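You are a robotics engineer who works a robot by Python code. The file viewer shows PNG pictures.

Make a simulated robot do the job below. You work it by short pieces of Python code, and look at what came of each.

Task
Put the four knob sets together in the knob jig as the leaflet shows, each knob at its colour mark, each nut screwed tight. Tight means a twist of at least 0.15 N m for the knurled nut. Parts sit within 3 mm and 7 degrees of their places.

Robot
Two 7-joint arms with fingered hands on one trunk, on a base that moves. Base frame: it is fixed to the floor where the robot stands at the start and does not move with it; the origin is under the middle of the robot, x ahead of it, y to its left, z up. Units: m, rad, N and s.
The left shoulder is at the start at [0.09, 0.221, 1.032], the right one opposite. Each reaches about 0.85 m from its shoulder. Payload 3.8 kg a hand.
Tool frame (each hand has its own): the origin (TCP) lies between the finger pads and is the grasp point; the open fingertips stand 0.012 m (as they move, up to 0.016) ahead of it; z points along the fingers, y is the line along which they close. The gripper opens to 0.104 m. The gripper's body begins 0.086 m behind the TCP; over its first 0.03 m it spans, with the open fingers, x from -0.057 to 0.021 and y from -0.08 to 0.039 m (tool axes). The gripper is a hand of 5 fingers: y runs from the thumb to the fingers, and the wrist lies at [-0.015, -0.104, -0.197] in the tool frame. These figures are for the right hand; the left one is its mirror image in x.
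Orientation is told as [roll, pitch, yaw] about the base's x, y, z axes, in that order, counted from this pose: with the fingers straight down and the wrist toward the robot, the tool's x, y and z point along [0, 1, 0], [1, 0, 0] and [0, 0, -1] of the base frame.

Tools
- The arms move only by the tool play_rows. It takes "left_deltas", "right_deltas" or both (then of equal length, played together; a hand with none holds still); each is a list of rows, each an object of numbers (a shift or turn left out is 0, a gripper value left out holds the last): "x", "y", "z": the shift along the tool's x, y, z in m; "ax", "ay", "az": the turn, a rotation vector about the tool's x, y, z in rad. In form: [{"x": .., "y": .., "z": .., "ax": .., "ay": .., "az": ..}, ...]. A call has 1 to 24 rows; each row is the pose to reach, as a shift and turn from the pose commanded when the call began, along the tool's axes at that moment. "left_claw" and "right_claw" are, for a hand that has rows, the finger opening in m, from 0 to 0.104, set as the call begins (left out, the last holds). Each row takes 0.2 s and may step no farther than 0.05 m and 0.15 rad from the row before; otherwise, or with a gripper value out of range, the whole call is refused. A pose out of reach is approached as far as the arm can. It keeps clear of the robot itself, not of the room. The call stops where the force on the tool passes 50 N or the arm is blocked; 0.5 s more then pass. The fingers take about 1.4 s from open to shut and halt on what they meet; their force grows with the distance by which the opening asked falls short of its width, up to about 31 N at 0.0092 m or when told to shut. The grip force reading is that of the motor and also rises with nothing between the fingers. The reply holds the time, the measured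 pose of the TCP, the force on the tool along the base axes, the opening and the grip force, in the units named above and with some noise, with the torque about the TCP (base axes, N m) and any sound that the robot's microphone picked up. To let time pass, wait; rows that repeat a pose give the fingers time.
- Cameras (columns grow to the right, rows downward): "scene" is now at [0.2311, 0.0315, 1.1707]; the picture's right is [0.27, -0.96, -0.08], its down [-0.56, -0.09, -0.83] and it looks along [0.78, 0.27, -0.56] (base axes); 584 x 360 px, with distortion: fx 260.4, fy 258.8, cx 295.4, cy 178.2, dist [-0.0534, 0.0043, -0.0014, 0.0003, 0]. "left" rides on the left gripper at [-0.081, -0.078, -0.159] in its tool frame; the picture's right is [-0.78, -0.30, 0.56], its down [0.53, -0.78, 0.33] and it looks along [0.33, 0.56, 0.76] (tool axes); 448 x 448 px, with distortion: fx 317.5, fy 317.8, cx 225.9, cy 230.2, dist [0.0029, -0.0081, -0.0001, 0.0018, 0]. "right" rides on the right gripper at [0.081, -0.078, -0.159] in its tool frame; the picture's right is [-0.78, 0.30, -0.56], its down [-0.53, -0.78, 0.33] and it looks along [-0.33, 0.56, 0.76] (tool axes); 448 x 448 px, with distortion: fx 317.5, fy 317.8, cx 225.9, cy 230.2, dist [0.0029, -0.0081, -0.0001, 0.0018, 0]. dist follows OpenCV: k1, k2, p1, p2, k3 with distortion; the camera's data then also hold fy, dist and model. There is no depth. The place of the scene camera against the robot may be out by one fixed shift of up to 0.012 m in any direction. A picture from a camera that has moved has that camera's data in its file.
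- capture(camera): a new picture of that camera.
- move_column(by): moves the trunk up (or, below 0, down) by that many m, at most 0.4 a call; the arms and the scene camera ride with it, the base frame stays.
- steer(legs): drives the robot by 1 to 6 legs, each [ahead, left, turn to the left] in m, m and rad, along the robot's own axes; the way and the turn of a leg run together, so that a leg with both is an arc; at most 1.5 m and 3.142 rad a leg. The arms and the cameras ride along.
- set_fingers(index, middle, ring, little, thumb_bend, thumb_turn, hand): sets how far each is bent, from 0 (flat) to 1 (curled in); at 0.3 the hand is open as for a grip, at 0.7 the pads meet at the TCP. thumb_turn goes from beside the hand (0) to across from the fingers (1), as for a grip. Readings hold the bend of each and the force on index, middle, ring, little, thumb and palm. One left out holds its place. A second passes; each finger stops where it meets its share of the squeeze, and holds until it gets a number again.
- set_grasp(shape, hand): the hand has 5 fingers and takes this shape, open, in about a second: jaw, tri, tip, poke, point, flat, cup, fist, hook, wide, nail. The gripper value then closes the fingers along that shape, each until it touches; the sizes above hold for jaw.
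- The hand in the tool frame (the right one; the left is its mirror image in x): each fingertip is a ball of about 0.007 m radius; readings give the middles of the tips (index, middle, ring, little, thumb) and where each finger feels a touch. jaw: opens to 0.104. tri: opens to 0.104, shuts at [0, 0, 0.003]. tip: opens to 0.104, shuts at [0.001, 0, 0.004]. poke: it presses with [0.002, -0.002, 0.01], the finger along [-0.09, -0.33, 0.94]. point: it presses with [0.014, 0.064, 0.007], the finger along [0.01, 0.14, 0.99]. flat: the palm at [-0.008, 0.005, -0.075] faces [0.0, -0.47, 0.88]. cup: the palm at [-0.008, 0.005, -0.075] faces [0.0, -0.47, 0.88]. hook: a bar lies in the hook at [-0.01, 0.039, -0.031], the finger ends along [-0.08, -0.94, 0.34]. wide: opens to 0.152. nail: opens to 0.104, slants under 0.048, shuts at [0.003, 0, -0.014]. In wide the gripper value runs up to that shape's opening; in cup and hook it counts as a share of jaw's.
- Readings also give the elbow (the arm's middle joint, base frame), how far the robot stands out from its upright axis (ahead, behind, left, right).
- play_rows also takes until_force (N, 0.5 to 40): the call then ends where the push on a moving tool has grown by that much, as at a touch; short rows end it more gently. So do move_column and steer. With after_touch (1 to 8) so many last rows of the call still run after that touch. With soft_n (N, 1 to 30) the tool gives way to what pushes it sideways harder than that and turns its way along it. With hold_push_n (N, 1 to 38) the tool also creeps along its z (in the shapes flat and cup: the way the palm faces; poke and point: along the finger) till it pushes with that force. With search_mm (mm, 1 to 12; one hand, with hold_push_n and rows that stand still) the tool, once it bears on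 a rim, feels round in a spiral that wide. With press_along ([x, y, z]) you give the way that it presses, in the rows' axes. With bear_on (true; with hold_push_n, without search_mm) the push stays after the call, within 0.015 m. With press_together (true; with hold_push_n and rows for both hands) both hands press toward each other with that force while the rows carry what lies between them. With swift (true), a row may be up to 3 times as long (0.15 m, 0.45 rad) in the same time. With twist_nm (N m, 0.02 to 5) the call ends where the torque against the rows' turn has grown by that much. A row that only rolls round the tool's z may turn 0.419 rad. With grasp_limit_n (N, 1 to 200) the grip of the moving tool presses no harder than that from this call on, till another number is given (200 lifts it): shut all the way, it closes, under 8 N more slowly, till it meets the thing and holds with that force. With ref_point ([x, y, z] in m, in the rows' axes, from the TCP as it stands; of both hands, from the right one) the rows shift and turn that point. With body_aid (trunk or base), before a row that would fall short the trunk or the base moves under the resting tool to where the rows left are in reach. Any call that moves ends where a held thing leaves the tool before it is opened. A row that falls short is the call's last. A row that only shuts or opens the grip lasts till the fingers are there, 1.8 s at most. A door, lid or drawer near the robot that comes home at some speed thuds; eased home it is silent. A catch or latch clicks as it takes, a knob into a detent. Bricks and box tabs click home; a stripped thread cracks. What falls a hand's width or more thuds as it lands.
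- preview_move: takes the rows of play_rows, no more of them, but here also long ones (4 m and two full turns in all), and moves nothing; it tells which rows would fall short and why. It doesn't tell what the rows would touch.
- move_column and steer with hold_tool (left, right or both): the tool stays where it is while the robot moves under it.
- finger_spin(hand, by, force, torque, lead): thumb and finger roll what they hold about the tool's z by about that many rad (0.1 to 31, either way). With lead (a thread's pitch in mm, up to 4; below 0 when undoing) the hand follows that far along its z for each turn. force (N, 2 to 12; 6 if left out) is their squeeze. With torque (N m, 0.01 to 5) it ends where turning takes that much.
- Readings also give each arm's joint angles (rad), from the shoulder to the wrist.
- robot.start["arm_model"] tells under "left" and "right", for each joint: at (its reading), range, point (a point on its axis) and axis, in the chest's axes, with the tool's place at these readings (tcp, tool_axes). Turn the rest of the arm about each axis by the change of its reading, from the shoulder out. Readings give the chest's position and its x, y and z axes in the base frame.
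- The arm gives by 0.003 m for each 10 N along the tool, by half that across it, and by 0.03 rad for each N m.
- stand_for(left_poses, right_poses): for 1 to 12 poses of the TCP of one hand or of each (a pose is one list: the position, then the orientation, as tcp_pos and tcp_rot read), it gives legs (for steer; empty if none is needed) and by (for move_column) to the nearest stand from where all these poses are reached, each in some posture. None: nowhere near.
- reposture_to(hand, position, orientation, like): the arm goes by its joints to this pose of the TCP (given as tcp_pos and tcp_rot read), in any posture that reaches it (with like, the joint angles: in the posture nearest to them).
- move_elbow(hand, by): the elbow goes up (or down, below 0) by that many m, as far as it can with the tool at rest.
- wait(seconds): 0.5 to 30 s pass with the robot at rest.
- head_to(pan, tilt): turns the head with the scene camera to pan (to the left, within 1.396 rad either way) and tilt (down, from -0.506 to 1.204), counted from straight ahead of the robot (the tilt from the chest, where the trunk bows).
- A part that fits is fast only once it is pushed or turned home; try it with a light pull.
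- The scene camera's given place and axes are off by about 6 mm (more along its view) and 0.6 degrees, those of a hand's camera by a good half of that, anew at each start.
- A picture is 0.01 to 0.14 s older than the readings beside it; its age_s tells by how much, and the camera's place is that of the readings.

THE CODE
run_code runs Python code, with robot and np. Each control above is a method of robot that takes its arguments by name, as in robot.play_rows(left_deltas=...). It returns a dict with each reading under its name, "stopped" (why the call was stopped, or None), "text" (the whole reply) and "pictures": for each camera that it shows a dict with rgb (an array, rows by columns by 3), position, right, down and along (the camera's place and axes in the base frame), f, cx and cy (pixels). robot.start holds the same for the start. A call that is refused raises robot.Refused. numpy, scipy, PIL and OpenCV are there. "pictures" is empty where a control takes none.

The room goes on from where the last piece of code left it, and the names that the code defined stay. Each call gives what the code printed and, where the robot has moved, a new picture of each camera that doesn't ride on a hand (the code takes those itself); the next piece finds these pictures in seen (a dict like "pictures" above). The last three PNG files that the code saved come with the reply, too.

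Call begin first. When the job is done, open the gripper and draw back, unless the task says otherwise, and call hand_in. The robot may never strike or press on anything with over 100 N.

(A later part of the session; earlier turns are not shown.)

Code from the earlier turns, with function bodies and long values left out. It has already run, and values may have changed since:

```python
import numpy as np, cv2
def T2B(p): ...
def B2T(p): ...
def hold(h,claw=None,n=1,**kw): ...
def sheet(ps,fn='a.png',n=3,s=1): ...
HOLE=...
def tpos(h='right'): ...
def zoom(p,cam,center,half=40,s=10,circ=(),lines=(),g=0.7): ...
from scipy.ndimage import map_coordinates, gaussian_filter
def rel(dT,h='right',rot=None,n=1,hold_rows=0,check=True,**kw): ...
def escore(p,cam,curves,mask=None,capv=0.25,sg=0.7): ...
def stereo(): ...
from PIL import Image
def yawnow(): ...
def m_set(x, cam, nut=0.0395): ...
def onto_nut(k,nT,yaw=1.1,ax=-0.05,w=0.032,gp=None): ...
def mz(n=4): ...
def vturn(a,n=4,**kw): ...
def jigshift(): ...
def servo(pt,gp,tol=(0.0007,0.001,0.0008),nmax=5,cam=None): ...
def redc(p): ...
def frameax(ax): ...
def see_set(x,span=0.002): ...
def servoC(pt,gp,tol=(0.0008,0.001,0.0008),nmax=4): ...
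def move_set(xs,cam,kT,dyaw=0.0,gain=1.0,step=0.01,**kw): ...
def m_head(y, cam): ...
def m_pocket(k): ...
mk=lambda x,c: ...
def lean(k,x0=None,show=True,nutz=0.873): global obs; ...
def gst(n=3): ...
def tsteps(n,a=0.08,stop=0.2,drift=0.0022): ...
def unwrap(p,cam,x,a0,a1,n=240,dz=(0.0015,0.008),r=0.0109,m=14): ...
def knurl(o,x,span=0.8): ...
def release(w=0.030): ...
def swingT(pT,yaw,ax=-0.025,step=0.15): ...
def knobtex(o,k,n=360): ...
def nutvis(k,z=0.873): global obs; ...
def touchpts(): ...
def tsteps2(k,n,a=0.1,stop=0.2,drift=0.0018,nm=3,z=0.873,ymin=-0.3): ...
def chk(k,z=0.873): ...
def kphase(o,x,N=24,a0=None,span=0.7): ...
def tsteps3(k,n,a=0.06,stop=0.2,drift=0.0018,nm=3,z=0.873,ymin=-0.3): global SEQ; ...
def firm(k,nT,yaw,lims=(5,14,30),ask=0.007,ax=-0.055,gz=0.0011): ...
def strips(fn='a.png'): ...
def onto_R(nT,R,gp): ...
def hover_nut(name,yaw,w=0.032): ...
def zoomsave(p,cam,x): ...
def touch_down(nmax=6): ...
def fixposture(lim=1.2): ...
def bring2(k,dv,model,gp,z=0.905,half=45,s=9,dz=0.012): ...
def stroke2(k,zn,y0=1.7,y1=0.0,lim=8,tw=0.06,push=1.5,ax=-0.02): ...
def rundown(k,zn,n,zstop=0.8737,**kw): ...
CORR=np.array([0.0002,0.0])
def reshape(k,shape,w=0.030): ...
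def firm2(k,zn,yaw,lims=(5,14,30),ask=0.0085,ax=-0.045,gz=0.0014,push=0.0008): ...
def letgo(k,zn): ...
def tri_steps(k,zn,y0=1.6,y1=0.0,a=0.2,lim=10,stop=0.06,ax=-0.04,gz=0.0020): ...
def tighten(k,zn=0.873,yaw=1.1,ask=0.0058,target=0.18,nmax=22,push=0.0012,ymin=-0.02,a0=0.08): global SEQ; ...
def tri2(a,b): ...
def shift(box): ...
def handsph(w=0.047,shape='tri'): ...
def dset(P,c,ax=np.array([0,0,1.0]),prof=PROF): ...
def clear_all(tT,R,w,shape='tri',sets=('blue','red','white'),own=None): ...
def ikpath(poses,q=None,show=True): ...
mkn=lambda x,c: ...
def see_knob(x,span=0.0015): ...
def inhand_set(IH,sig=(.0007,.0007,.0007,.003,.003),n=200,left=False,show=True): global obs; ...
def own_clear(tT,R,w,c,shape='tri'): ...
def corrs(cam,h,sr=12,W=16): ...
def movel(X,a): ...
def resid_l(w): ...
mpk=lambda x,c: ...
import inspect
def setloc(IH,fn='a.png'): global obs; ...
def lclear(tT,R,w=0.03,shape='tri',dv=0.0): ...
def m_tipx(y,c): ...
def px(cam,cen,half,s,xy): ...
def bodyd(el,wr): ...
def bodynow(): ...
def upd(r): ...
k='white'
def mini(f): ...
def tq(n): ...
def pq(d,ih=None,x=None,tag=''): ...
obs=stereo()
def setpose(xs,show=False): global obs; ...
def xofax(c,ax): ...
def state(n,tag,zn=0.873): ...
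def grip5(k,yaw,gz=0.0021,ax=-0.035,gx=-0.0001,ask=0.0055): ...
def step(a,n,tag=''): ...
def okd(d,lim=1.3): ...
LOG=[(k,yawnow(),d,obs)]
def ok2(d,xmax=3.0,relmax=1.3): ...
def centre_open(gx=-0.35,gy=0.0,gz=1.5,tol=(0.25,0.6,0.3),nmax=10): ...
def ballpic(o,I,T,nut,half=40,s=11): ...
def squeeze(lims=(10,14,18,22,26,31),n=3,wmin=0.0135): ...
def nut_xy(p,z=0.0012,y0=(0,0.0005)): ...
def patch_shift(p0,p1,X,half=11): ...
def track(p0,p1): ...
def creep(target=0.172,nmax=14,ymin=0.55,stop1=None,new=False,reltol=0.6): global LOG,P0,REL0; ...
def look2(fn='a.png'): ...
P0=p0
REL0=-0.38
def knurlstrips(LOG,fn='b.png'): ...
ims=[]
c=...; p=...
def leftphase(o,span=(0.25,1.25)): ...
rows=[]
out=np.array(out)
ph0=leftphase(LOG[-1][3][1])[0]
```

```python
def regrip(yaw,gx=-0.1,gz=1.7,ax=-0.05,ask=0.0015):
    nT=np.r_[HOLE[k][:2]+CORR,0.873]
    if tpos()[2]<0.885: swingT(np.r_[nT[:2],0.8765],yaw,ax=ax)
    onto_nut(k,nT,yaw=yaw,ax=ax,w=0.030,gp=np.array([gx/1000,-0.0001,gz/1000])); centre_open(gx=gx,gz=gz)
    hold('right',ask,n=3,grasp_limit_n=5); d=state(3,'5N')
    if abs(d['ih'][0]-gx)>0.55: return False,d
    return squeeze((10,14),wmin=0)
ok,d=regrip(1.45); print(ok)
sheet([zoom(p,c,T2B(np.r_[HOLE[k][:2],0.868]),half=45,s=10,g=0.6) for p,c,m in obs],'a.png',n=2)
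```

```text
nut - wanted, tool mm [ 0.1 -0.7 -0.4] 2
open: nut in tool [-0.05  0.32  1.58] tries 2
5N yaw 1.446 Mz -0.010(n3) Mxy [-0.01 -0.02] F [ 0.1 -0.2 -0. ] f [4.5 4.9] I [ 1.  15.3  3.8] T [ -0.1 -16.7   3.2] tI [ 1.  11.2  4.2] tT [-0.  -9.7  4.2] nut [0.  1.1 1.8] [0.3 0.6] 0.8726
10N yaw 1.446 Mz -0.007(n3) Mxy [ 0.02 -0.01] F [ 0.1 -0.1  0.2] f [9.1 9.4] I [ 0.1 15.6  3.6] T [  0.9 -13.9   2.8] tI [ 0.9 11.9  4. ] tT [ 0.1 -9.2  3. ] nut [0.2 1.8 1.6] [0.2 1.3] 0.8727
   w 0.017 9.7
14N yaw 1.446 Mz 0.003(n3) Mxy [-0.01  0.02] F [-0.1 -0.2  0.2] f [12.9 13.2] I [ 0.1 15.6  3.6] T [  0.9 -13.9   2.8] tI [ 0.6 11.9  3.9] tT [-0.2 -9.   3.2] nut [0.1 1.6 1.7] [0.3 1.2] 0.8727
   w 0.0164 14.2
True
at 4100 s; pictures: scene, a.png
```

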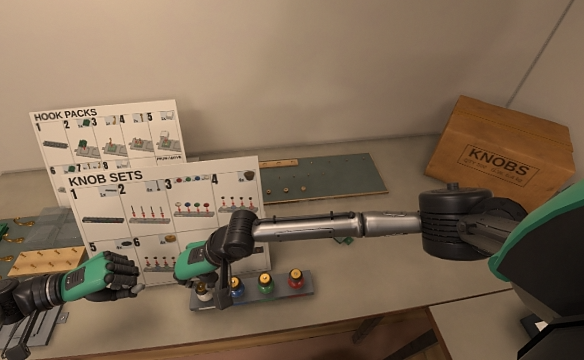

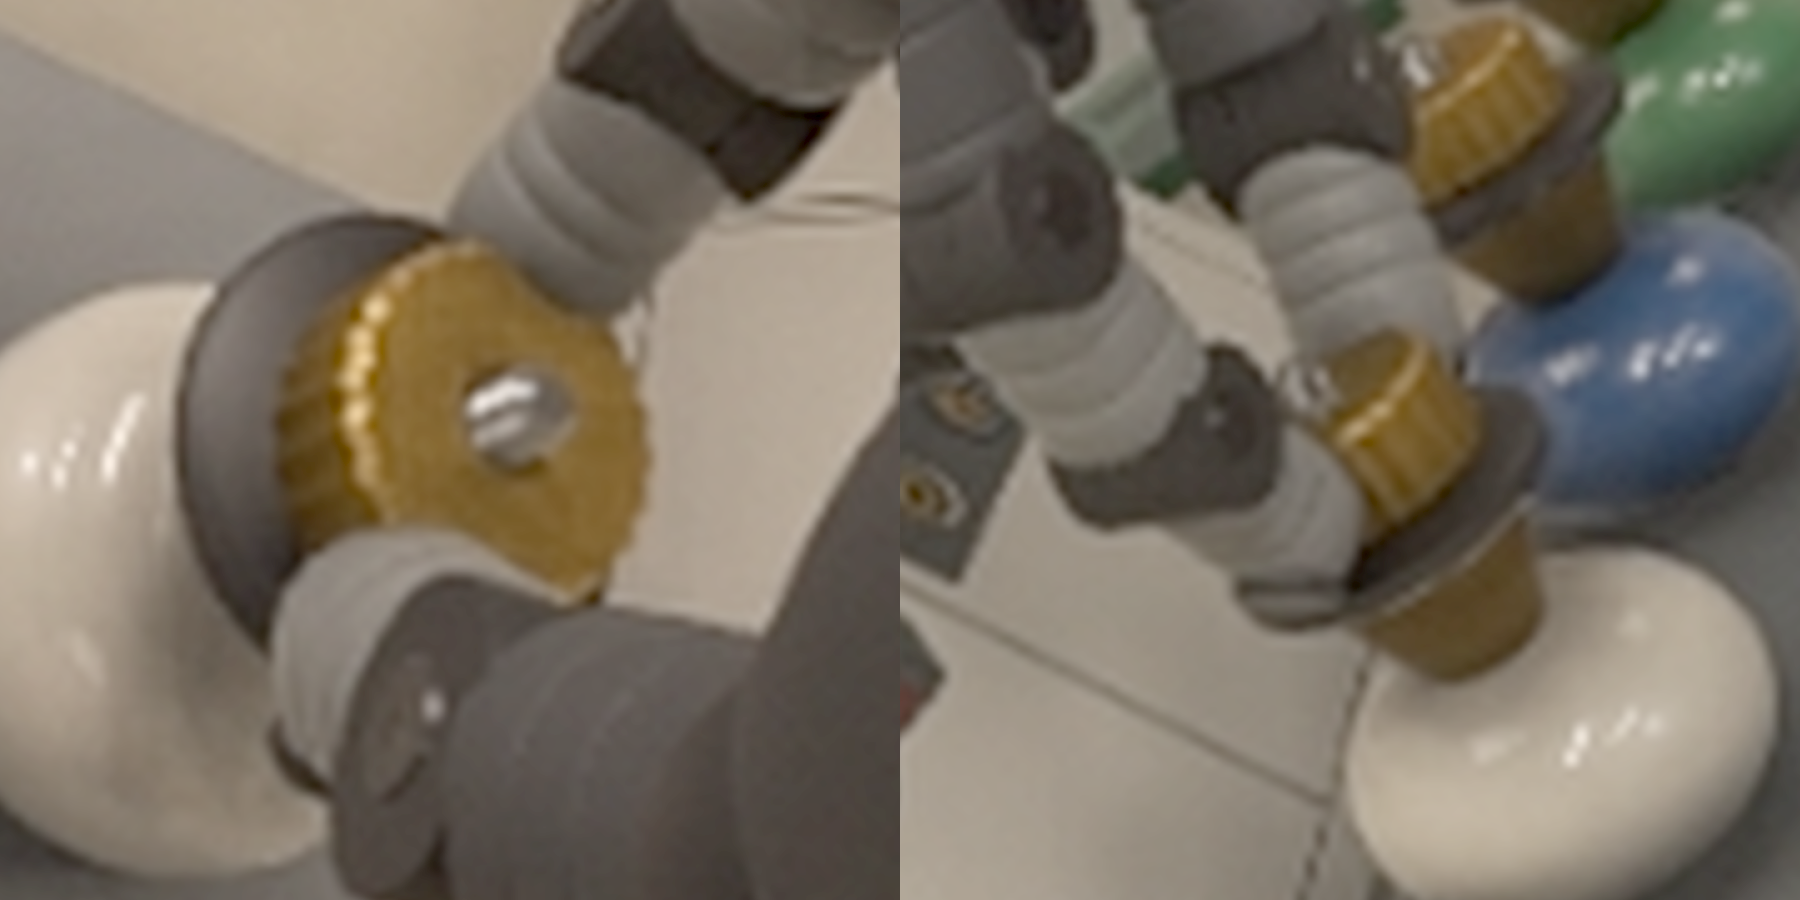

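```python
def load_up(d):
    off=d['x'][:2]-HOLE[k][:2]-[0.0000,0.0]; mv=-off*0.8*(np.linalg.norm(off)>0.0005)
    rel([mv[0],mv[1],-0.0007 if d['F'][2]<1.5 else 0],n=2); d=state(3,'push')
    for i in range(7):
        d=step(0.04,4)
        if d['m']>0.03 or abs(d['ih'][0])>1.0: break
    if abs(d['ih'][0])>1.0: return False,d
    return squeeze((18,22,26,31),wmin=0.008)
ok,d=load_up(d); print(ok)
sheet([zoom(p,c,T2B(np.r_[HOLE[k][:2],0.868]),half=45,s=10,g=0.6) for p,c,m in obs],'a.png',n=2)
```

```text
push yaw 1.446 Mz -0.017(n3) Mxy [-0.01  0.  ] F [ 0.2 -0.1  0.5] f [12.7 13. ] I [ 0.1 15.6  3.6] T [  0.4 -14.    2.7] tI [ 0.4 12.1  4.1] tT [-0.1 -9.3  2.7] nut [-0.2  1.5  1.7] [-0.1  0.4] 0.8725
a0.040 yaw 1.408 Mz -0.007(n4) Mxy [-0.02 -0.02] F [0.1 0.  1. ] f [13.  13.4] I [ 0.1 15.6  3.6] T [  0.5 -14.1   2.6] tI [ 0.3 12.   3.9] tT [-0.1 -8.7  3.1] nut [0.5 1.8 1.3] [-0.3  0.7] 0.8727
a0.040 yaw 1.367 Mz 0.042(n4) Mxy [ 0.02 -0.02] F [-0.4 -0.3  0.7] f [12.6 13.2] I [ 0.1 15.6  3.6] T [  0.2 -13.3   2.8] tI [ 0.2 12.   4. ] tT [ 0.3 -9.   2.8] nut [0.1 1.1 1.6] [0.3 0.1] 0.8726
18N yaw 1.368 Mz 0.003(n3) Mxy [ 0.01 -0.  ] F [ 0.2 -0.   1. ] f [17.9 18. ] I [ 0.6 14.4  2.8] T [ -0.7 -15.7   2.9] tI [ 1.5 11.1  4.2] tT [ 0.2 -9.8  3. ] nut [0.4 0.8 1.1] [ 0.2 -0.2] 0.8728
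   w 0.0165 18.3
22N yaw 1.368 Mz 0.003(n3) Mxy [ 0.02 -0.03] F [-0.2  0.1  0.7] f [21.4 21.2] I [ 0.3 14.8  3. ] T [  0.3 -14.3   3.1] tI [-0.1 12.   3.9] tT [ 0.1 -9.8  2.7] nut [0.2 0.9 1.3] [ 0.3 -0.1] 0.8726
   w 0.0155 22.2
26N yaw 1.368 Mz 0.000(n3) Mxy [-0.03  0.02] F [0.3 0.1 0.6] f [24.4 24.4] I [ 0.5 15.2  2.8] T [  0.5 -14.2   3.4] tI [ 0.3 11.7  3.6] tT [  0.  -10.2   2.9] nut [0.4 1.2 1.2] [0.2 0.3] 0.8728
   w 0.0151 26.0
31N yaw 1.368 Mz 0.030(n3) Mxy [ 0.03 -0.02] F [ 0.1 -0.1  0.6] f [29.6 29.7] I [ 1.2 15.4  4.1] T [  0.5 -14.2   3.4] tI [ 0.7 11.5  3.8] tT [-0.  -9.   3.1] nut [0.5 1.4 1.3] [0.2 0.5] 0.8726
   w 0.0144 30.9
True
at 4120 s; pictures: scene, a.png
```

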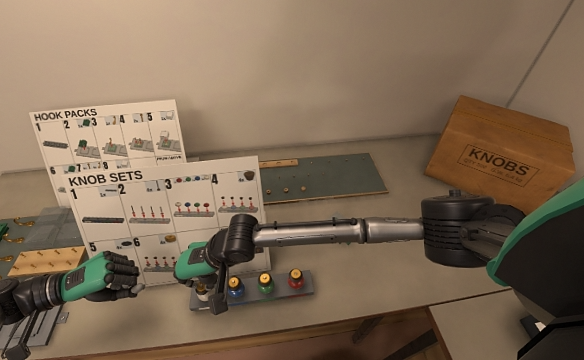

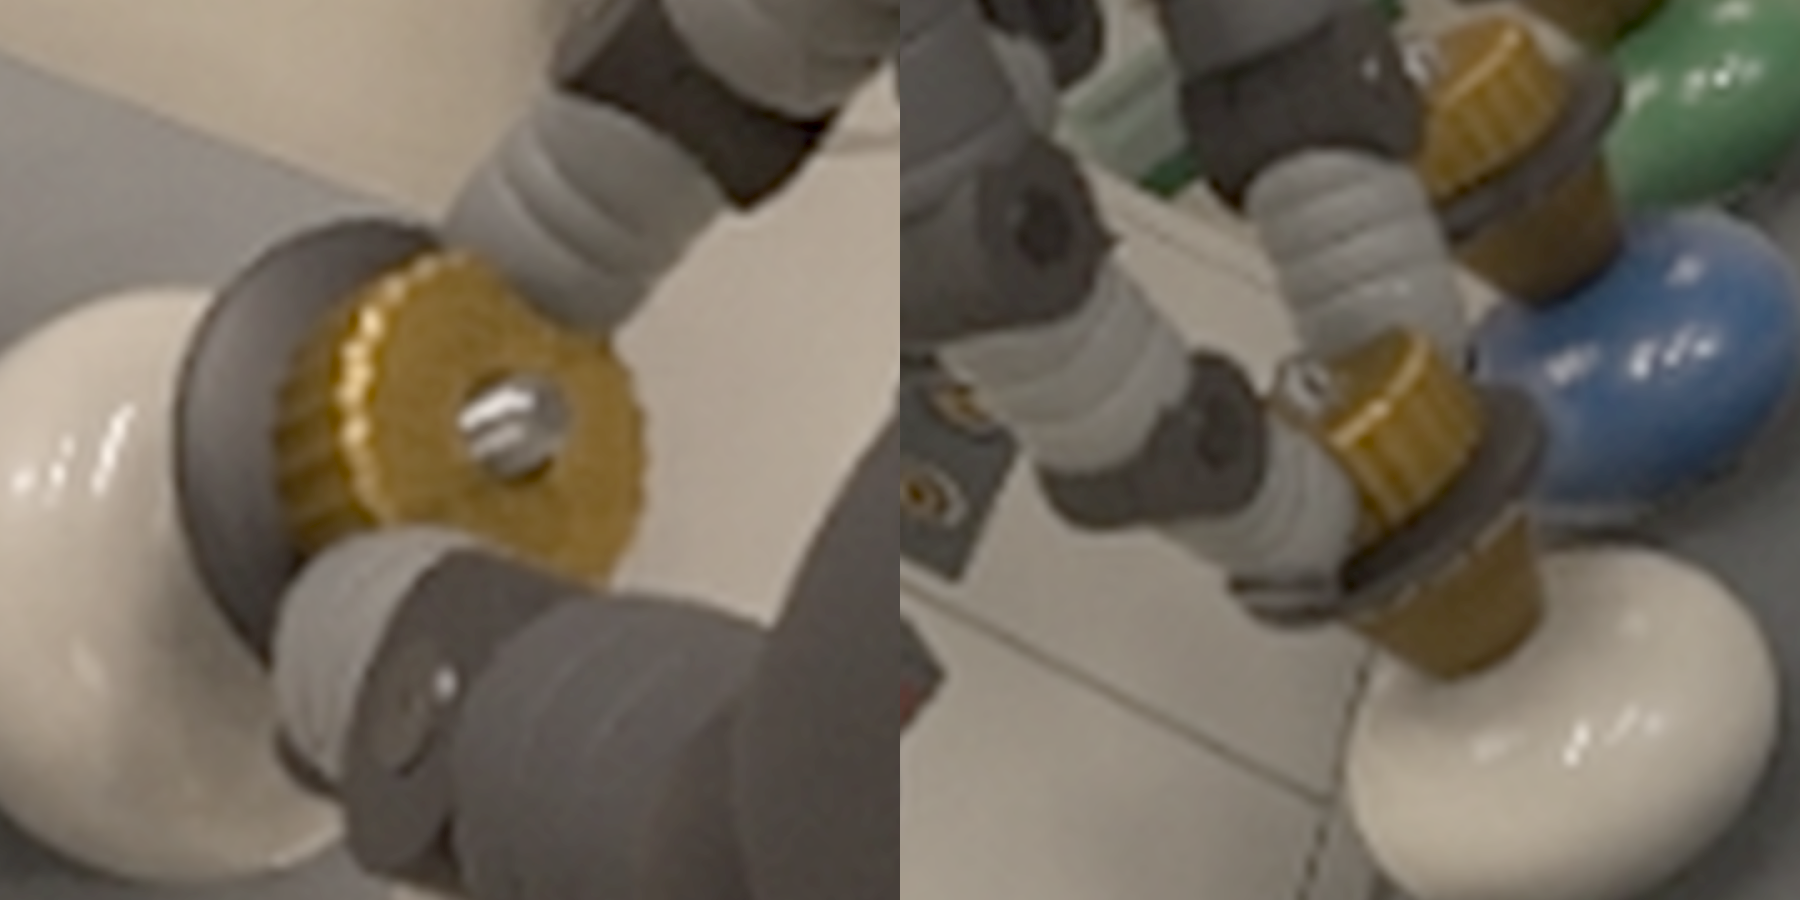

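```python
rel([0,0,-0.0005],n=2)
print(creep(new=True,target=0.174,nmax=14,reltol=0.55,ymin=0.5)); look2()
```

```text
start yaw 1.368 Mz -0.015(n4) Mxy [ 0.03 -0.  ] F [ 0.4 -0.   2.5] f [30.6 30.6] I [ 1.2 15.4  4.1] T [  0.  -12.5   2.1] tI [ 1.  12.   4.2] tT [ 0.1 -9.2  3.1] nut [0.2 1.5 1.4] [-0.3  0.9] 0.8726
   rel0 0.15
a0.030 yaw 1.339 Mz 0.018 F [ 0.4 -0.3  3. ] f [30.3 30.5] nut [0.41 1.19] dI [ 0.04 -0.01] dT [ 0.25 -0.03] rel 0.27 tz [4.1 2.9] 
a0.030 yaw 1.313 Mz 0.048 F [0.  0.8 1.4] f [30.4 29.1] nut [0.41 1.19] dI [0.05 0.01] dT [ 0.23 -0.  ] rel 0.27 tz [4.2 3.1] 
a0.030 yaw 1.283 Mz 0.080 F [ 1.  -0.   1.3] f [29.3 29.5] nut [0.7  1.73] dI [-0.01 -0.06] dT [ 0.8  -0.19] rel 0.31 tz [4.  3.3] 
a0.030 yaw 1.254 Mz 0.055 F [0.6 0.2 3. ] f [30.8 30.5] nut [0.32 0.97] dI [ 0.01 -0.03] dT [ 0.3  -0.16] rel 0.16 tz [4.  2.9] 
a0.030 yaw 1.224 Mz 0.082 F [-0.1 -0.8  3. ] f [30.5 31.3] nut [0.11 1.05] dI [ 0.02 -0.04] dT [ 0.03 -0.21] rel 0.09 tz [3.8 3.1] 
a0.030 yaw 1.192 Mz 0.103 F [ 0.4 -0.4  3.8] f [31.1 31. ] nut [0.37 1.08] dI [ 0.07 -0.05] dT [ 0.32 -0.26] rel 0.17 tz [3.8 3.2] 
a0.020 yaw 1.174 Mz 0.113 F [1.5 0.5 1.6] f [30.8 29. ] nut [0.65 1.06] dI [ 0.05 -0.09] dT [ 1.18 -0.43] rel 0.03 tz [4. 3.] 
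a0.020 yaw 1.146 Mz 0.119 F [ 1.1 -0.1  1. ] f [30.3 29.8] nut [0.21 1.03] dI [ 0.08 -0.09] dT [ 0.28 -0.38] rel 0.03 tz [4.  2.8] 
a0.020 yaw 1.136 Mz 0.119 F [ 0.4 -0.3  1. ] f [30.5 30. ] nut [0.51 1.35] dI [ 0.1  -0.11] dT [ 0.76 -0.47] rel 0.08 tz [3.9 3. ] 
a0.020 yaw 1.114 Mz 0.127 F [ 0.9 -0.7  2.8] f [30.7 30.3] nut [0.42 1.4 ] dI [ 0.1 -0.1] dT [ 0.65 -0.45] rel 0.05 tz [3.9 2.9] 
a0.020 yaw 1.089 Mz 0.133 F [ 0.6 -0.8  1.1] f [30. 30.] nut [0.51 1.35] dI [ 0.14 -0.13] dT [ 0.72 -0.53] rel 0.08 tz [4.1 2.9] 
a0.020 yaw 1.074 Mz 0.130 F [ 1.5 -0.3  2.7] f [31.1 30. ] nut [0.38 1.42] dI [ 0.12 -0.09] dT [ 0.62 -0.46] rel 0.01 tz [4.  2.8] 
a0.020 yaw 1.050 Mz 0.116 F [ 0.8 -0.1  1.6] f [30.8 29.7] nut [0.06 1.4 ] dI [ 0.11 -0.1 ] dT [-0.12 -0.43] rel 0.06 tz [3.8 3.1] 
a0.020 yaw 1.034 Mz 0.117 F [ 0.1 -0.6  2.8] f [30.5 30. ] nut [0.55 0.94] dI [ 0.2  -0.22] dT [ 1.12 -0.8 ] rel -0.11 tz [4.1 2.9] 
('n', np.float64(0.11699999999999999))
at 4197 s; pictures: scene, a.png
```

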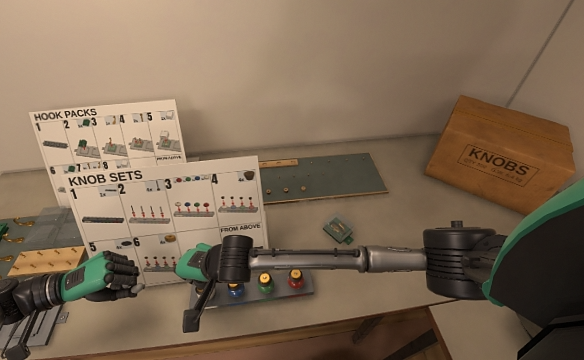

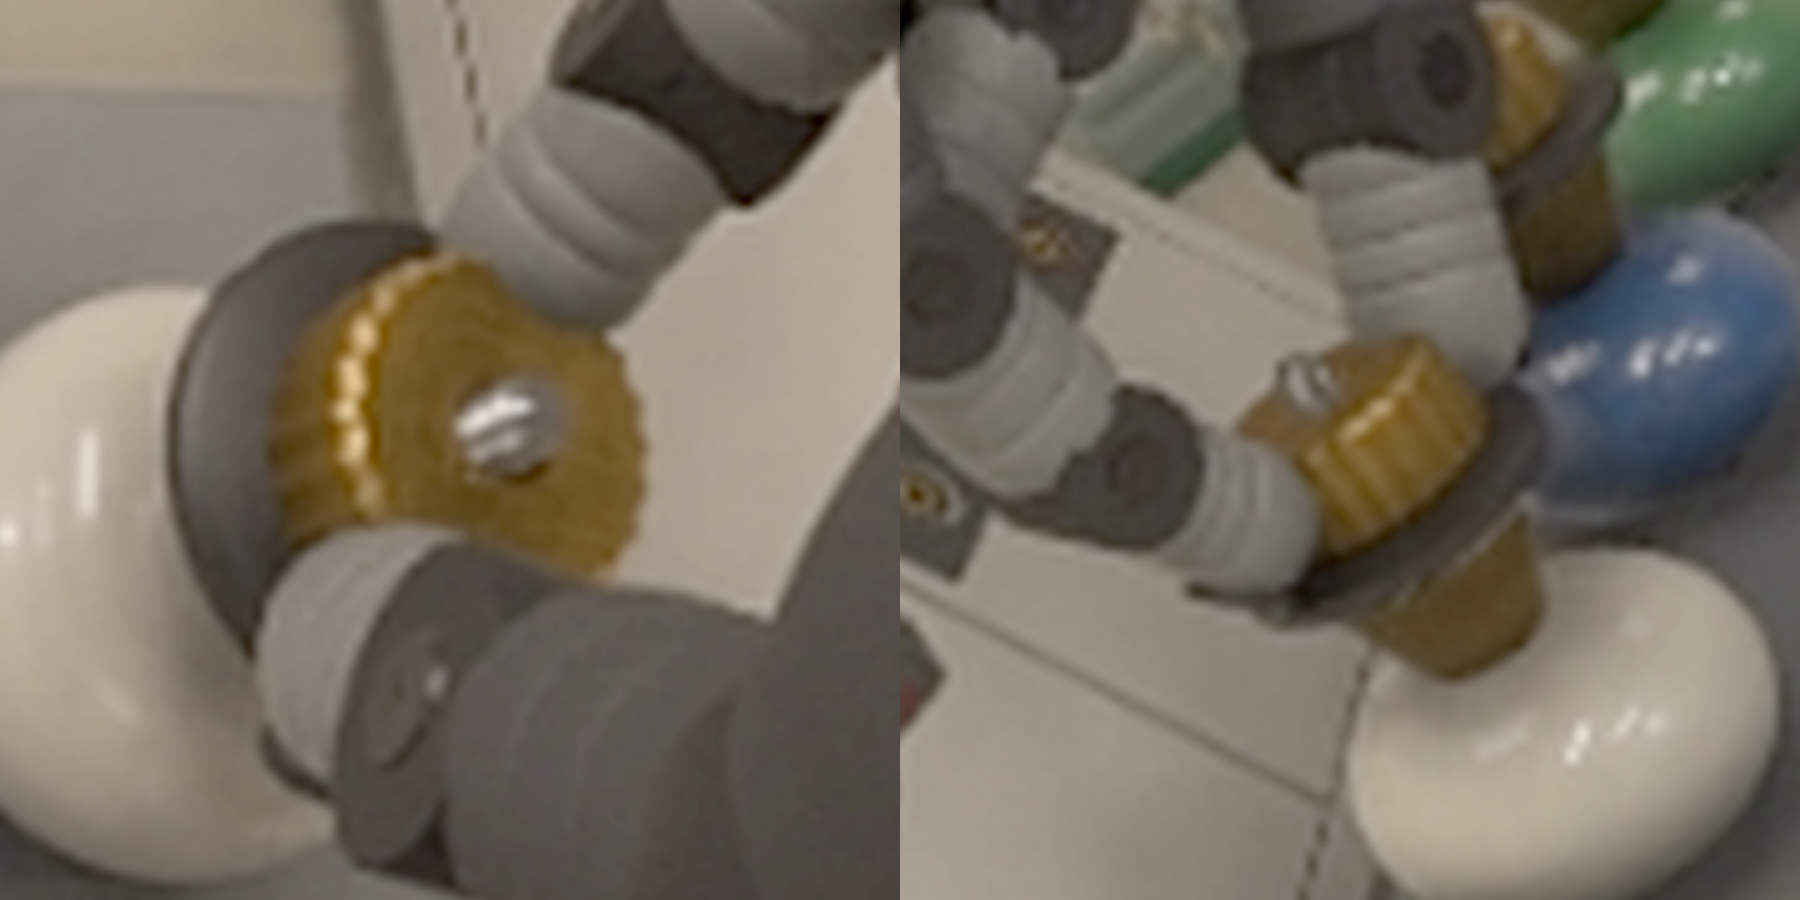

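```python
def creep(target=0.174,nmax=14,ymin=0.5,stop1=None,new=False,reltol=0.6,amin=0.02):
    global LOG,P0,REL0
    if new:
        d=state(4,'start'); LOG=[(k,yawnow(),d,obs)]; P0=obs[0][0]; REL0=nut_xy(P0)[0][0]; print('   rel0',round(REL0,2))
    d=LOG[-1][2]; m=d['m']; f0=min(d['f'])
    for i in range(nmax):
        a=0.035 if m<0.07 else (0.025 if m<0.145 else amin)
        if yawnow()-a<ymin or bodynow()<0.22: return 'range',m
        r=vturn(a,n=2); d=tq(5 if m<0.09 else 8); m=d['m']; ob_=stereo(); n,fi,ft=track(P0,ob_[0][0]); rel_=n[0]-(fi[0]+ft[0])/2
        d['x']=np.r_[HOLE[k][:2],0.873,0,0]; LOG.append((k,yawnow(),d,ob_))
        print('yaw %.3f Mz %.3f'%(yawnow(),m),'F',np.round(d['F'],1),'f',np.round(d['f'],1),'nut',np.round(n,2),'dI',np.round(fi,2),'dT',np.round(ft,2),'rel %.2f'%rel_,'tz',np.round(d['tp'][:,2],1),r['stopped'] or '')
        if abs(rel_-REL0)>reltol or abs(n[0])>2.5 or min(d['fl'])<0.8*f0 or r['stopped']: return 'drift',m
        if m>=target-0.008:
            d2=tq(14); n1=len(d['M']); m=(n1*m+14*d2['m'])/(n1+14); d['m']=m; print('   confirm %.3f -> %.3f'%(d2['m'],m))
            if m>=target-0.003: return 'tight',m
        if stop1 and m>stop1: return 'stage',m
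    return 'n',m
print(creep(nmax=12,reltol=0.6)); look2()
```

```text
yaw 1.010 Mz 0.113 F [ 0.2 -0.2  2.9] f [30.8 30. ] nut [0.31 1.25] dI [ 0.18 -0.16] dT [ 0.37 -0.68] rel 0.04 tz [4.  3.2] 
yaw 0.984 Mz 0.133 F [ 0.3 -0.4  1.2] f [29.7 29.8] nut [0.64 1.06] dI [ 0.06 -0.19] dT [ 0.84 -0.73] rel 0.19 tz [3.  2.8] 
yaw 0.958 Mz 0.120 F [-0.1 -0.5  2.5] f [30.4 30.2] nut [0.09 1.37] dI [-0.03 -0.13] dT [ 0.04 -0.62] rel 0.08 tz [3.4 3.1] 
yaw 0.934 Mz 0.120 F [ 0.6 -0.8  1.2] f [29.6 29.9] nut [0.07 1.38] dI [-0.   -0.15] dT [ 0.11 -0.64] rel 0.02 tz [2.9 3.1] 
yaw 0.909 Mz 0.114 F [-0.1  1.1  1.4] f [30.9 29.6] nut [0.31 1.24] dI [ 0.   -0.09] dT [ 0.47 -0.62] rel 0.08 tz [3.1 3.1] 
yaw 0.883 Mz 0.141 F [0.1 0.5 0.9] f [30.2 29.8] nut [0.31 1.24] dI [-0.   -0.12] dT [ 0.53 -0.68] rel 0.05 tz [2.9 3.2] 
yaw 0.858 Mz 0.138 F [0.1 0.1 1. ] f [30. 30.] nut [0.3  1.24] dI [ 0.05 -0.15] dT [ 0.56 -0.71] rel 0.00 tz [2.9 3.1] 
yaw 0.835 Mz 0.122 F [1.2 0.2 1.1] f [30.5 29.7] nut [0.15 1.33] dI [-0.01 -0.09] dT [ 0.34 -0.69] rel -0.02 tz [2.9 2.9] 
yaw 0.811 Mz 0.138 F [ 0.2 -0.5  1.3] f [30.3 30.7] nut [0.07 1.12] dI [ 0.02 -0.11] dT [ 0.32 -0.67] rel -0.11 tz [3.1 2.8] 
yaw 0.783 Mz 0.149 F [-0.1 -0.5  1.4] f [30.3 30.8] nut [0.1 1. ] dI [ 0.01 -0.11] dT [ 0.33 -0.7 ] rel -0.07 tz [3.1 3.2] 
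yaw 0.762 Mz 0.167 F [ 0.6 -0.7  2.9] f [30.6 30.4] nut [0.36 1.43] dI [-0.07 -0.14] dT [ 1.06 -0.7 ] rel -0.14 tz [3.1 2.9] 
   confirm 0.138 -> 0.149
yaw 0.746 Mz 0.149 F [ 0.8 -0.6  1.1] f [30.2 30.1] nut [0.2  1.52] dI [-0.03 -0.1 ] dT [ 0.56 -0.59] rel -0.06 tz [3. 3.] 
('n', np.float64(0.14875000000000002))
at 4266 s; pictures: scene, a.png
```

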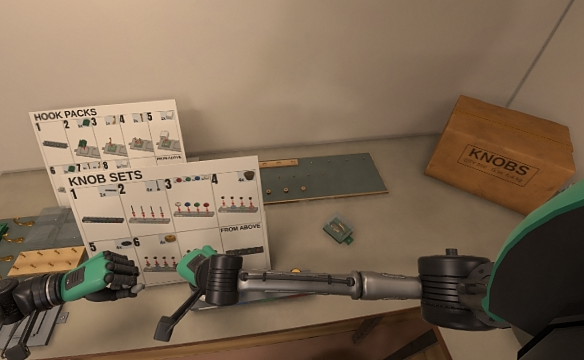

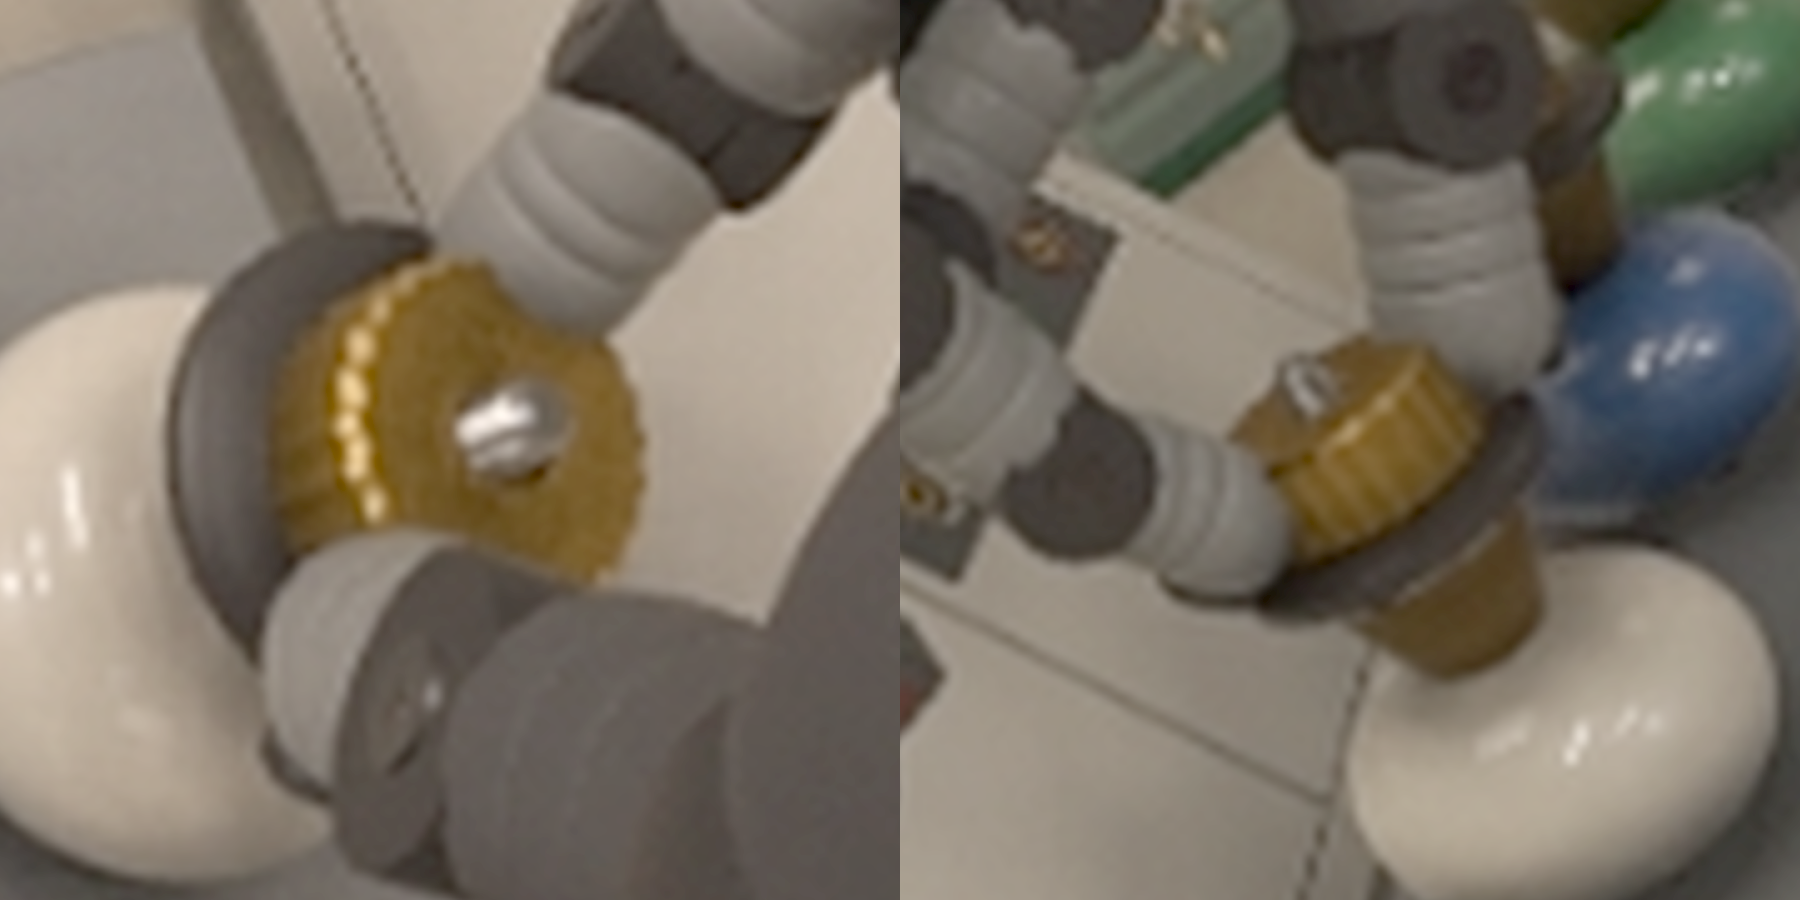

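```python
print(creep(target=0.18,nmax=13,reltol=0.6,ymin=0.48)); look2(); print(bodynow())
```

```text
yaw 0.720 Mz 0.162 F [ 0.5 -0.9  2.8] f [30.7 30.6] nut [0.06 1.38] dI [-0.02 -0.09] dT [-0.03 -0.59] rel 0.08 tz [3.9 2.9] 
yaw 0.706 Mz 0.145 F [-0.  -0.7  2.7] f [31.1 31. ] nut [-0.2   1.52] dI [-0.02 -0.11] dT [ 0.06 -0.61] rel -0.22 tz [3.9 2.9] 
yaw 0.684 Mz 0.163 F [-0.3 -0.5  1. ] f [30.4 30.8] nut [0.3  1.25] dI [ 0.   -0.13] dT [ 0.7  -0.68] rel -0.05 tz [3.  2.8] 
yaw 0.662 Mz 0.164 F [ 0.4 -0.5  1. ] f [30.1 30. ] nut [0.31 1.25] dI [ 0.19 -0.11] dT [ 0.47 -0.66] rel -0.02 tz [3.7 3.1] 
yaw 0.641 Mz 0.159 F [-0.2 -0.1  1. ] f [30.6 30.3] nut [0.24 1.08] dI [ 0.23 -0.1 ] dT [ 0.19 -0.61] rel 0.03 tz [4.1 2.9] 
yaw 0.624 Mz 0.156 F [ 0.3 -0.8  1.1] f [30.3 30.3] nut [0.4 1.2] dI [ 0.24 -0.12] dT [ 0.7  -0.69] rel -0.07 tz [3.8 2.9] 
yaw 0.602 Mz 0.166 F [ 0.1 -0.4  0.8] f [30.4 30.4] nut [0.44 1.18] dI [ 0.24 -0.12] dT [ 0.72 -0.69] rel -0.04 tz [4.  3.2] 
yaw 0.585 Mz 0.179 F [-0.  -0.2  1. ] f [30.6 30.4] nut [0.44 1.18] dI [ 0.26 -0.12] dT [ 0.73 -0.7 ] rel -0.06 tz [3.8 2.9] 
   confirm 0.165 -> 0.170
yaw 0.563 Mz 0.181 F [-0.2  0.   1.1] f [30.8 30.5] nut [0.28 1.26] dI [ 0.03 -0.12] dT [ 0.51 -0.74] rel 0.01 tz [4.  3.2] 
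   confirm 0.171 -> 0.175
yaw 0.544 Mz 0.158 F [-0.3  0.   0.8] f [30.9 30.6] nut [0.07 1.12] dI [ 0.06 -0.13] dT [ 0.05 -0.69] rel 0.02 tz [3.9 3.1] 
yaw 0.525 Mz 0.175 F [0.2 0.  1.2] f [31.4 30.6] nut [0.09 0.97] dI [ 0.05 -0.09] dT [ 0.34 -0.66] rel -0.10 tz [4.  2.7] 
   confirm 0.166 -> 0.170
yaw 0.503 Mz 0.129 F [-0.   1.4  1.2] f [31.2 29.5] nut [-0.19  0.92] dI [ 0.01 -0.04] dT [-0.03 -0.59] rel -0.18 tz [4.3 2.9] 
('range', np.float64(0.12875))
0.23209531793999066
at 4351 s; pictures: scene, a.png
```

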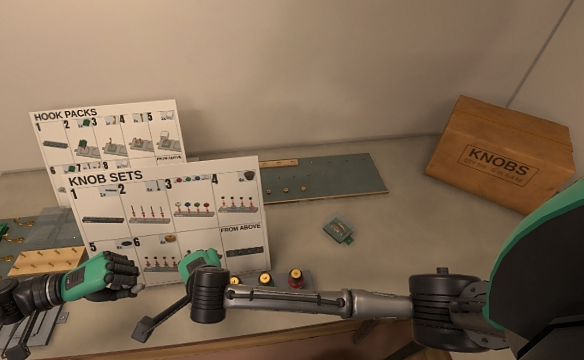

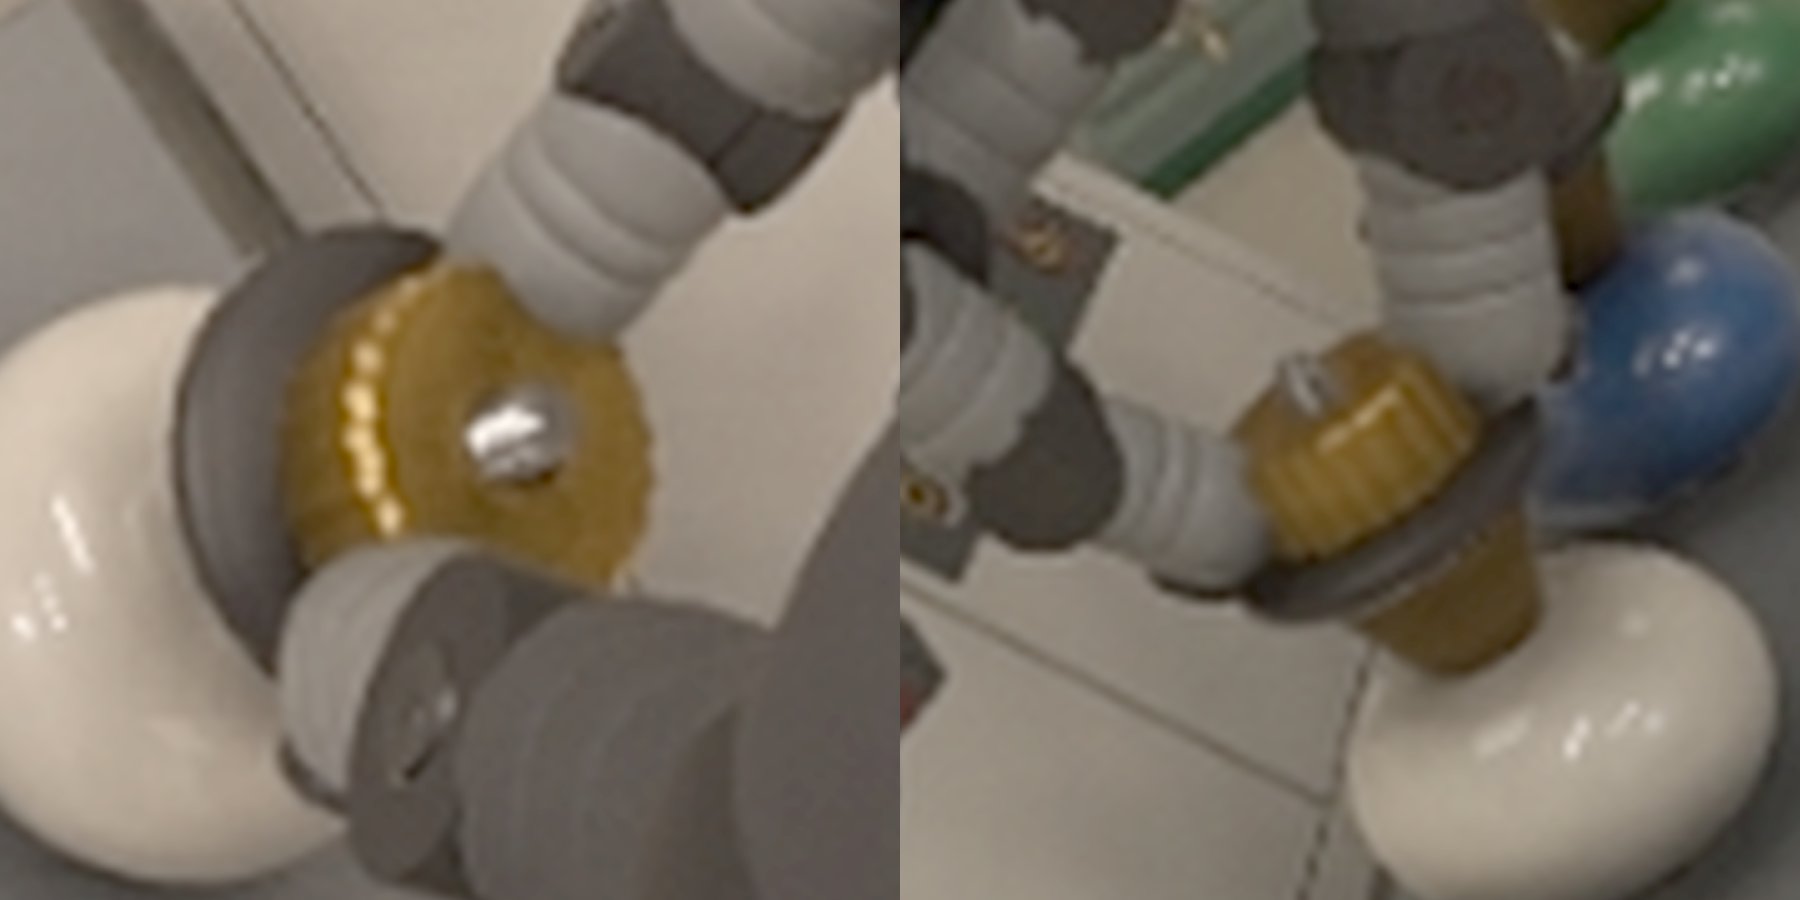

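```python
src=inspect.getsource(creep).replace("bodynow()<0.22","bodynow()<0.205"); exec(src); CREEP_SRC=src
LOG[-1][2]['m']=0.16
print(creep(target=0.192,nmax=12,reltol=0.6,ymin=0.24)); look2(); print(bodynow())
```

```text
yaw 0.487 Mz 0.136 F [-1.3  0.4  2.9] f [31.4 31. ] nut [0.12 1.35] dI [-0.02 -0.14] dT [ 0.21 -0.73] rel 0.03 tz [3.9 2.8] 
yaw 0.460 Mz 0.150 F [-0.5  1.6  1.1] f [31.6 30. ] nut [0.13 1.35] dI [ 0.03 -0.05] dT [ 0.08 -0.65] rel 0.07 tz [4.1 2.9] 
yaw 0.440 Mz 0.179 F [0.3 1.1 3. ] f [31.9 30.2] nut [0.26 1.27] dI [ 0.03 -0.04] dT [ 0.59 -0.67] rel -0.05 tz [3.9 2.9] 
yaw 0.421 Mz 0.169 F [-1.2  0.5  3.3] f [31.3 31.2] nut [0.18 1.31] dI [ 0.01 -0.17] dT [ 0.33 -0.83] rel 0.01 tz [4.  2.8] 
yaw 0.399 Mz 0.188 F [-0.1  1.7  3.3] f [32.3 30.3] nut [0.09 1.36] dI [ 0.04 -0.06] dT [ 0.16 -0.69] rel -0.00 tz [4.1 3. ] 
   confirm 0.174 -> 0.179
yaw 0.379 Mz 0.167 F [-0.   0.5  3.3] f [32.2 30.8] nut [0.08 1.37] dI [ 0.02 -0.11] dT [ 0.27 -0.78] rel -0.06 tz [3.9 2.9] 
yaw 0.359 Mz 0.185 F [-0.1 -0.2  1.4] f [30.7 30.9] nut [0.29 1.25] dI [ 0.01 -0.15] dT [ 0.6 -0.8] rel -0.01 tz [3.9 2.8] 
   confirm 0.161 -> 0.170
yaw 0.342 Mz 0.176 F [-0.1 -0.4  2.9] f [31.1 31.2] nut [0.27 1.48] dI [ 0.06 -0.08] dT [ 0.18 -0.75] rel 0.15 tz [3.8 3.1] 
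yaw 0.321 Mz 0.184 F [-0.8  0.5  2.7] f [31.5 31.5] nut [0.32 1.45] dI [ 0.06 -0.13] dT [ 0.4  -0.84] rel 0.10 tz [3.9 3.1] 
yaw 0.302 Mz 0.198 F [-0.5  1.4  1.2] f [31.  30.6] nut [0.49 1.36] dI [ 0.04 -0.13] dT [ 0.59 -0.82] rel 0.18 tz [4.2 2.9] 
   confirm 0.169 -> 0.179
yaw 0.279 Mz 0.188 F [-0.7  0.8  3.2] f [31.7 31.5] nut [0.27 1.48] dI [ 0.05 -0.11] dT [ 0.19 -0.8 ] rel 0.15 tz [4.2 2.8] 
   confirm 0.178 -> 0.181
yaw 0.260 Mz 0.182 F [-0.3  0.1  1. ] f [31. 31.] nut [0.18 1.12] dI [ 0.04 -0.13] dT [ 0.27 -0.81] rel 0.03 tz [4.2 3. ] 
('n', np.float64(0.1825))
0.21019793259311262
at 4442 s; pictures: scene, a.png
```

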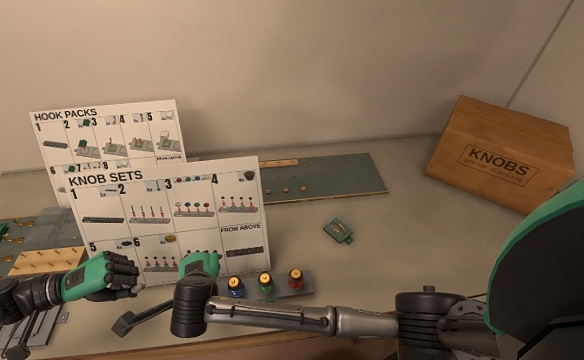

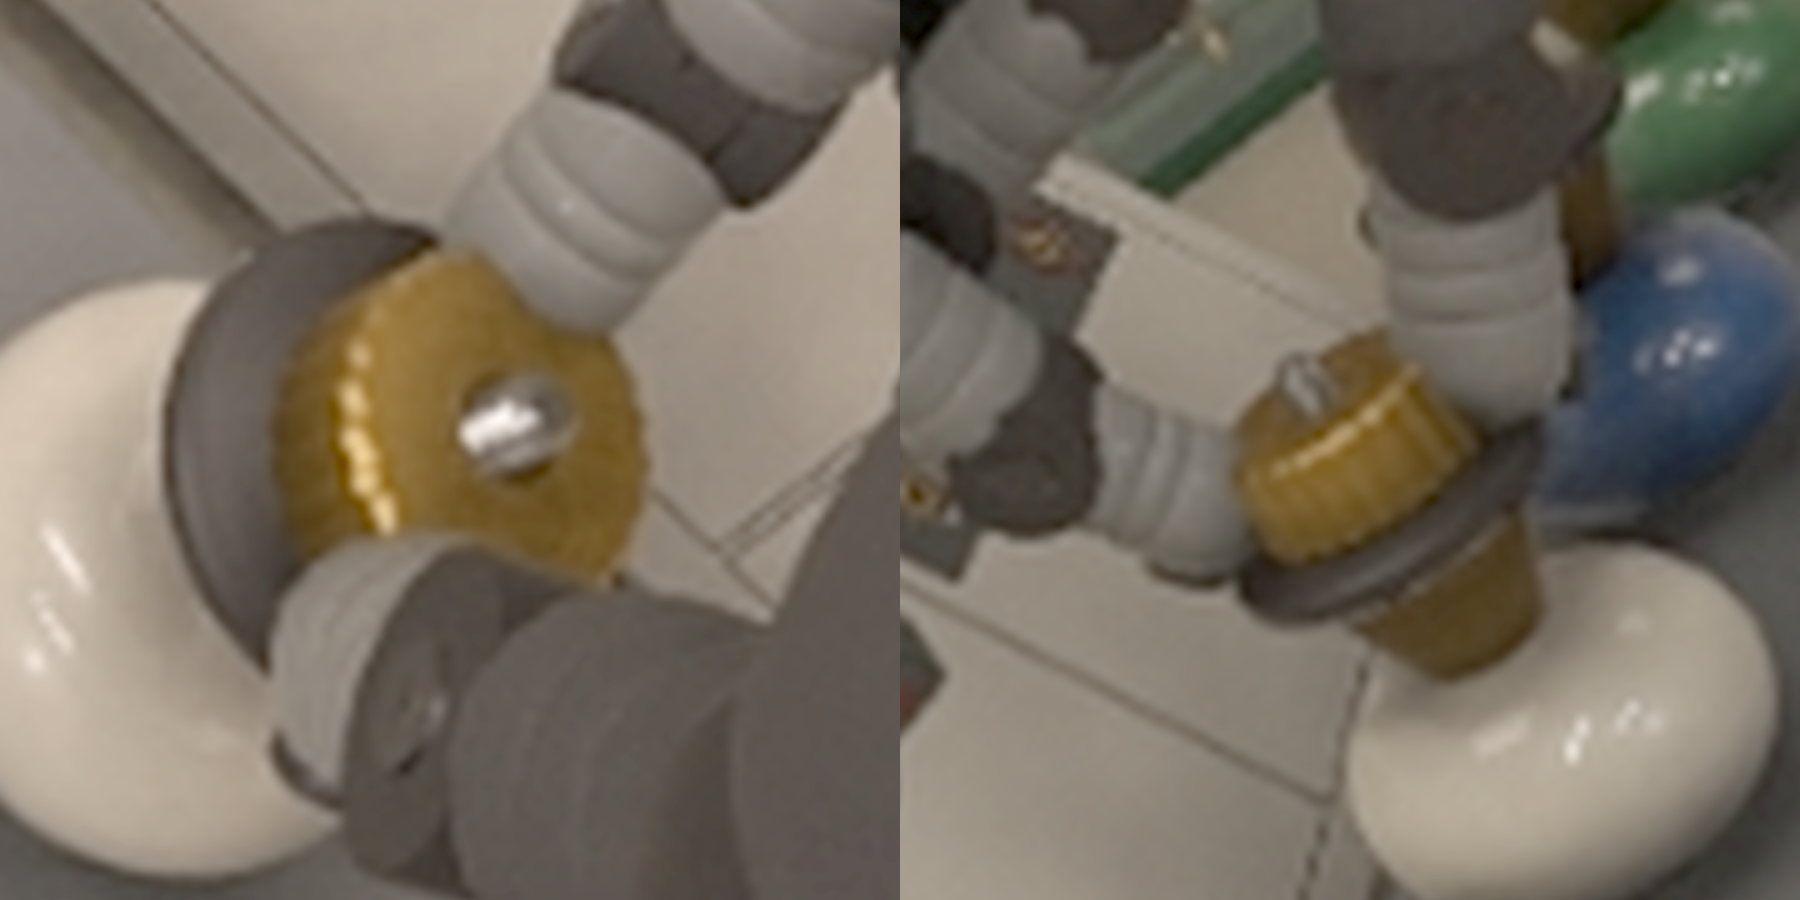

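```python
def unwind():
    for i in range(6):
        vturn(-0.035,n=2); d=tq(4); print('  unwind yaw %.3f Mz %.3f'%(yawnow(),d['m']))
        if d['m']<0.05: break
    return letgo(k,0.873)
LOGW=LOG; x,ih=unwind(); d=tq(24); print('zero %.4f'%d['m'])
xs,a,nt=setpose(np.r_[HOLE[k][:2],0.834,0,0],True)
L=np.array([(y_,d_['M'][:8,2].mean()) for _,y_,d_,o_ in LOGW]); L=L[L[:,0]<1.18]; print(np.polyfit(L[:,0],L[:,1],1), np.polyval(np.polyfit(L[:,0],L[:,1],1),0.26))
```

```text
unwind yaw 0.294 Mz 0.180
  unwind yaw 0.329 Mz 0.150
  unwind yaw 0.364 Mz 0.120
  unwind yaw 0.396 Mz 0.093
  unwind yaw 0.430 Mz 0.085
  unwind yaw 0.465 Mz 0.060
yaw 0.463 M [-0.02  -0.04  -0.005] F [ 0. -0. -0.] w 0.0307 f 0.0 0.0 0.0 I [ 0.  22.5  4.4] T [  0.7 -22.8   2.7] 
    nut in tool [0.5 0.6 2.6] off [0.2 0.1] 0.8728 0.136
zero -0.0042
  axis [-0.02  0.02  1.  ] lean 1.6 nut-hole [-0.3  0.4 52.3] in tool [1.  0.4 2.2] sc 0.126
[-0.0819  0.2078] 0.18652124328014277
at 4475 s; pictures: scene, a.png
```

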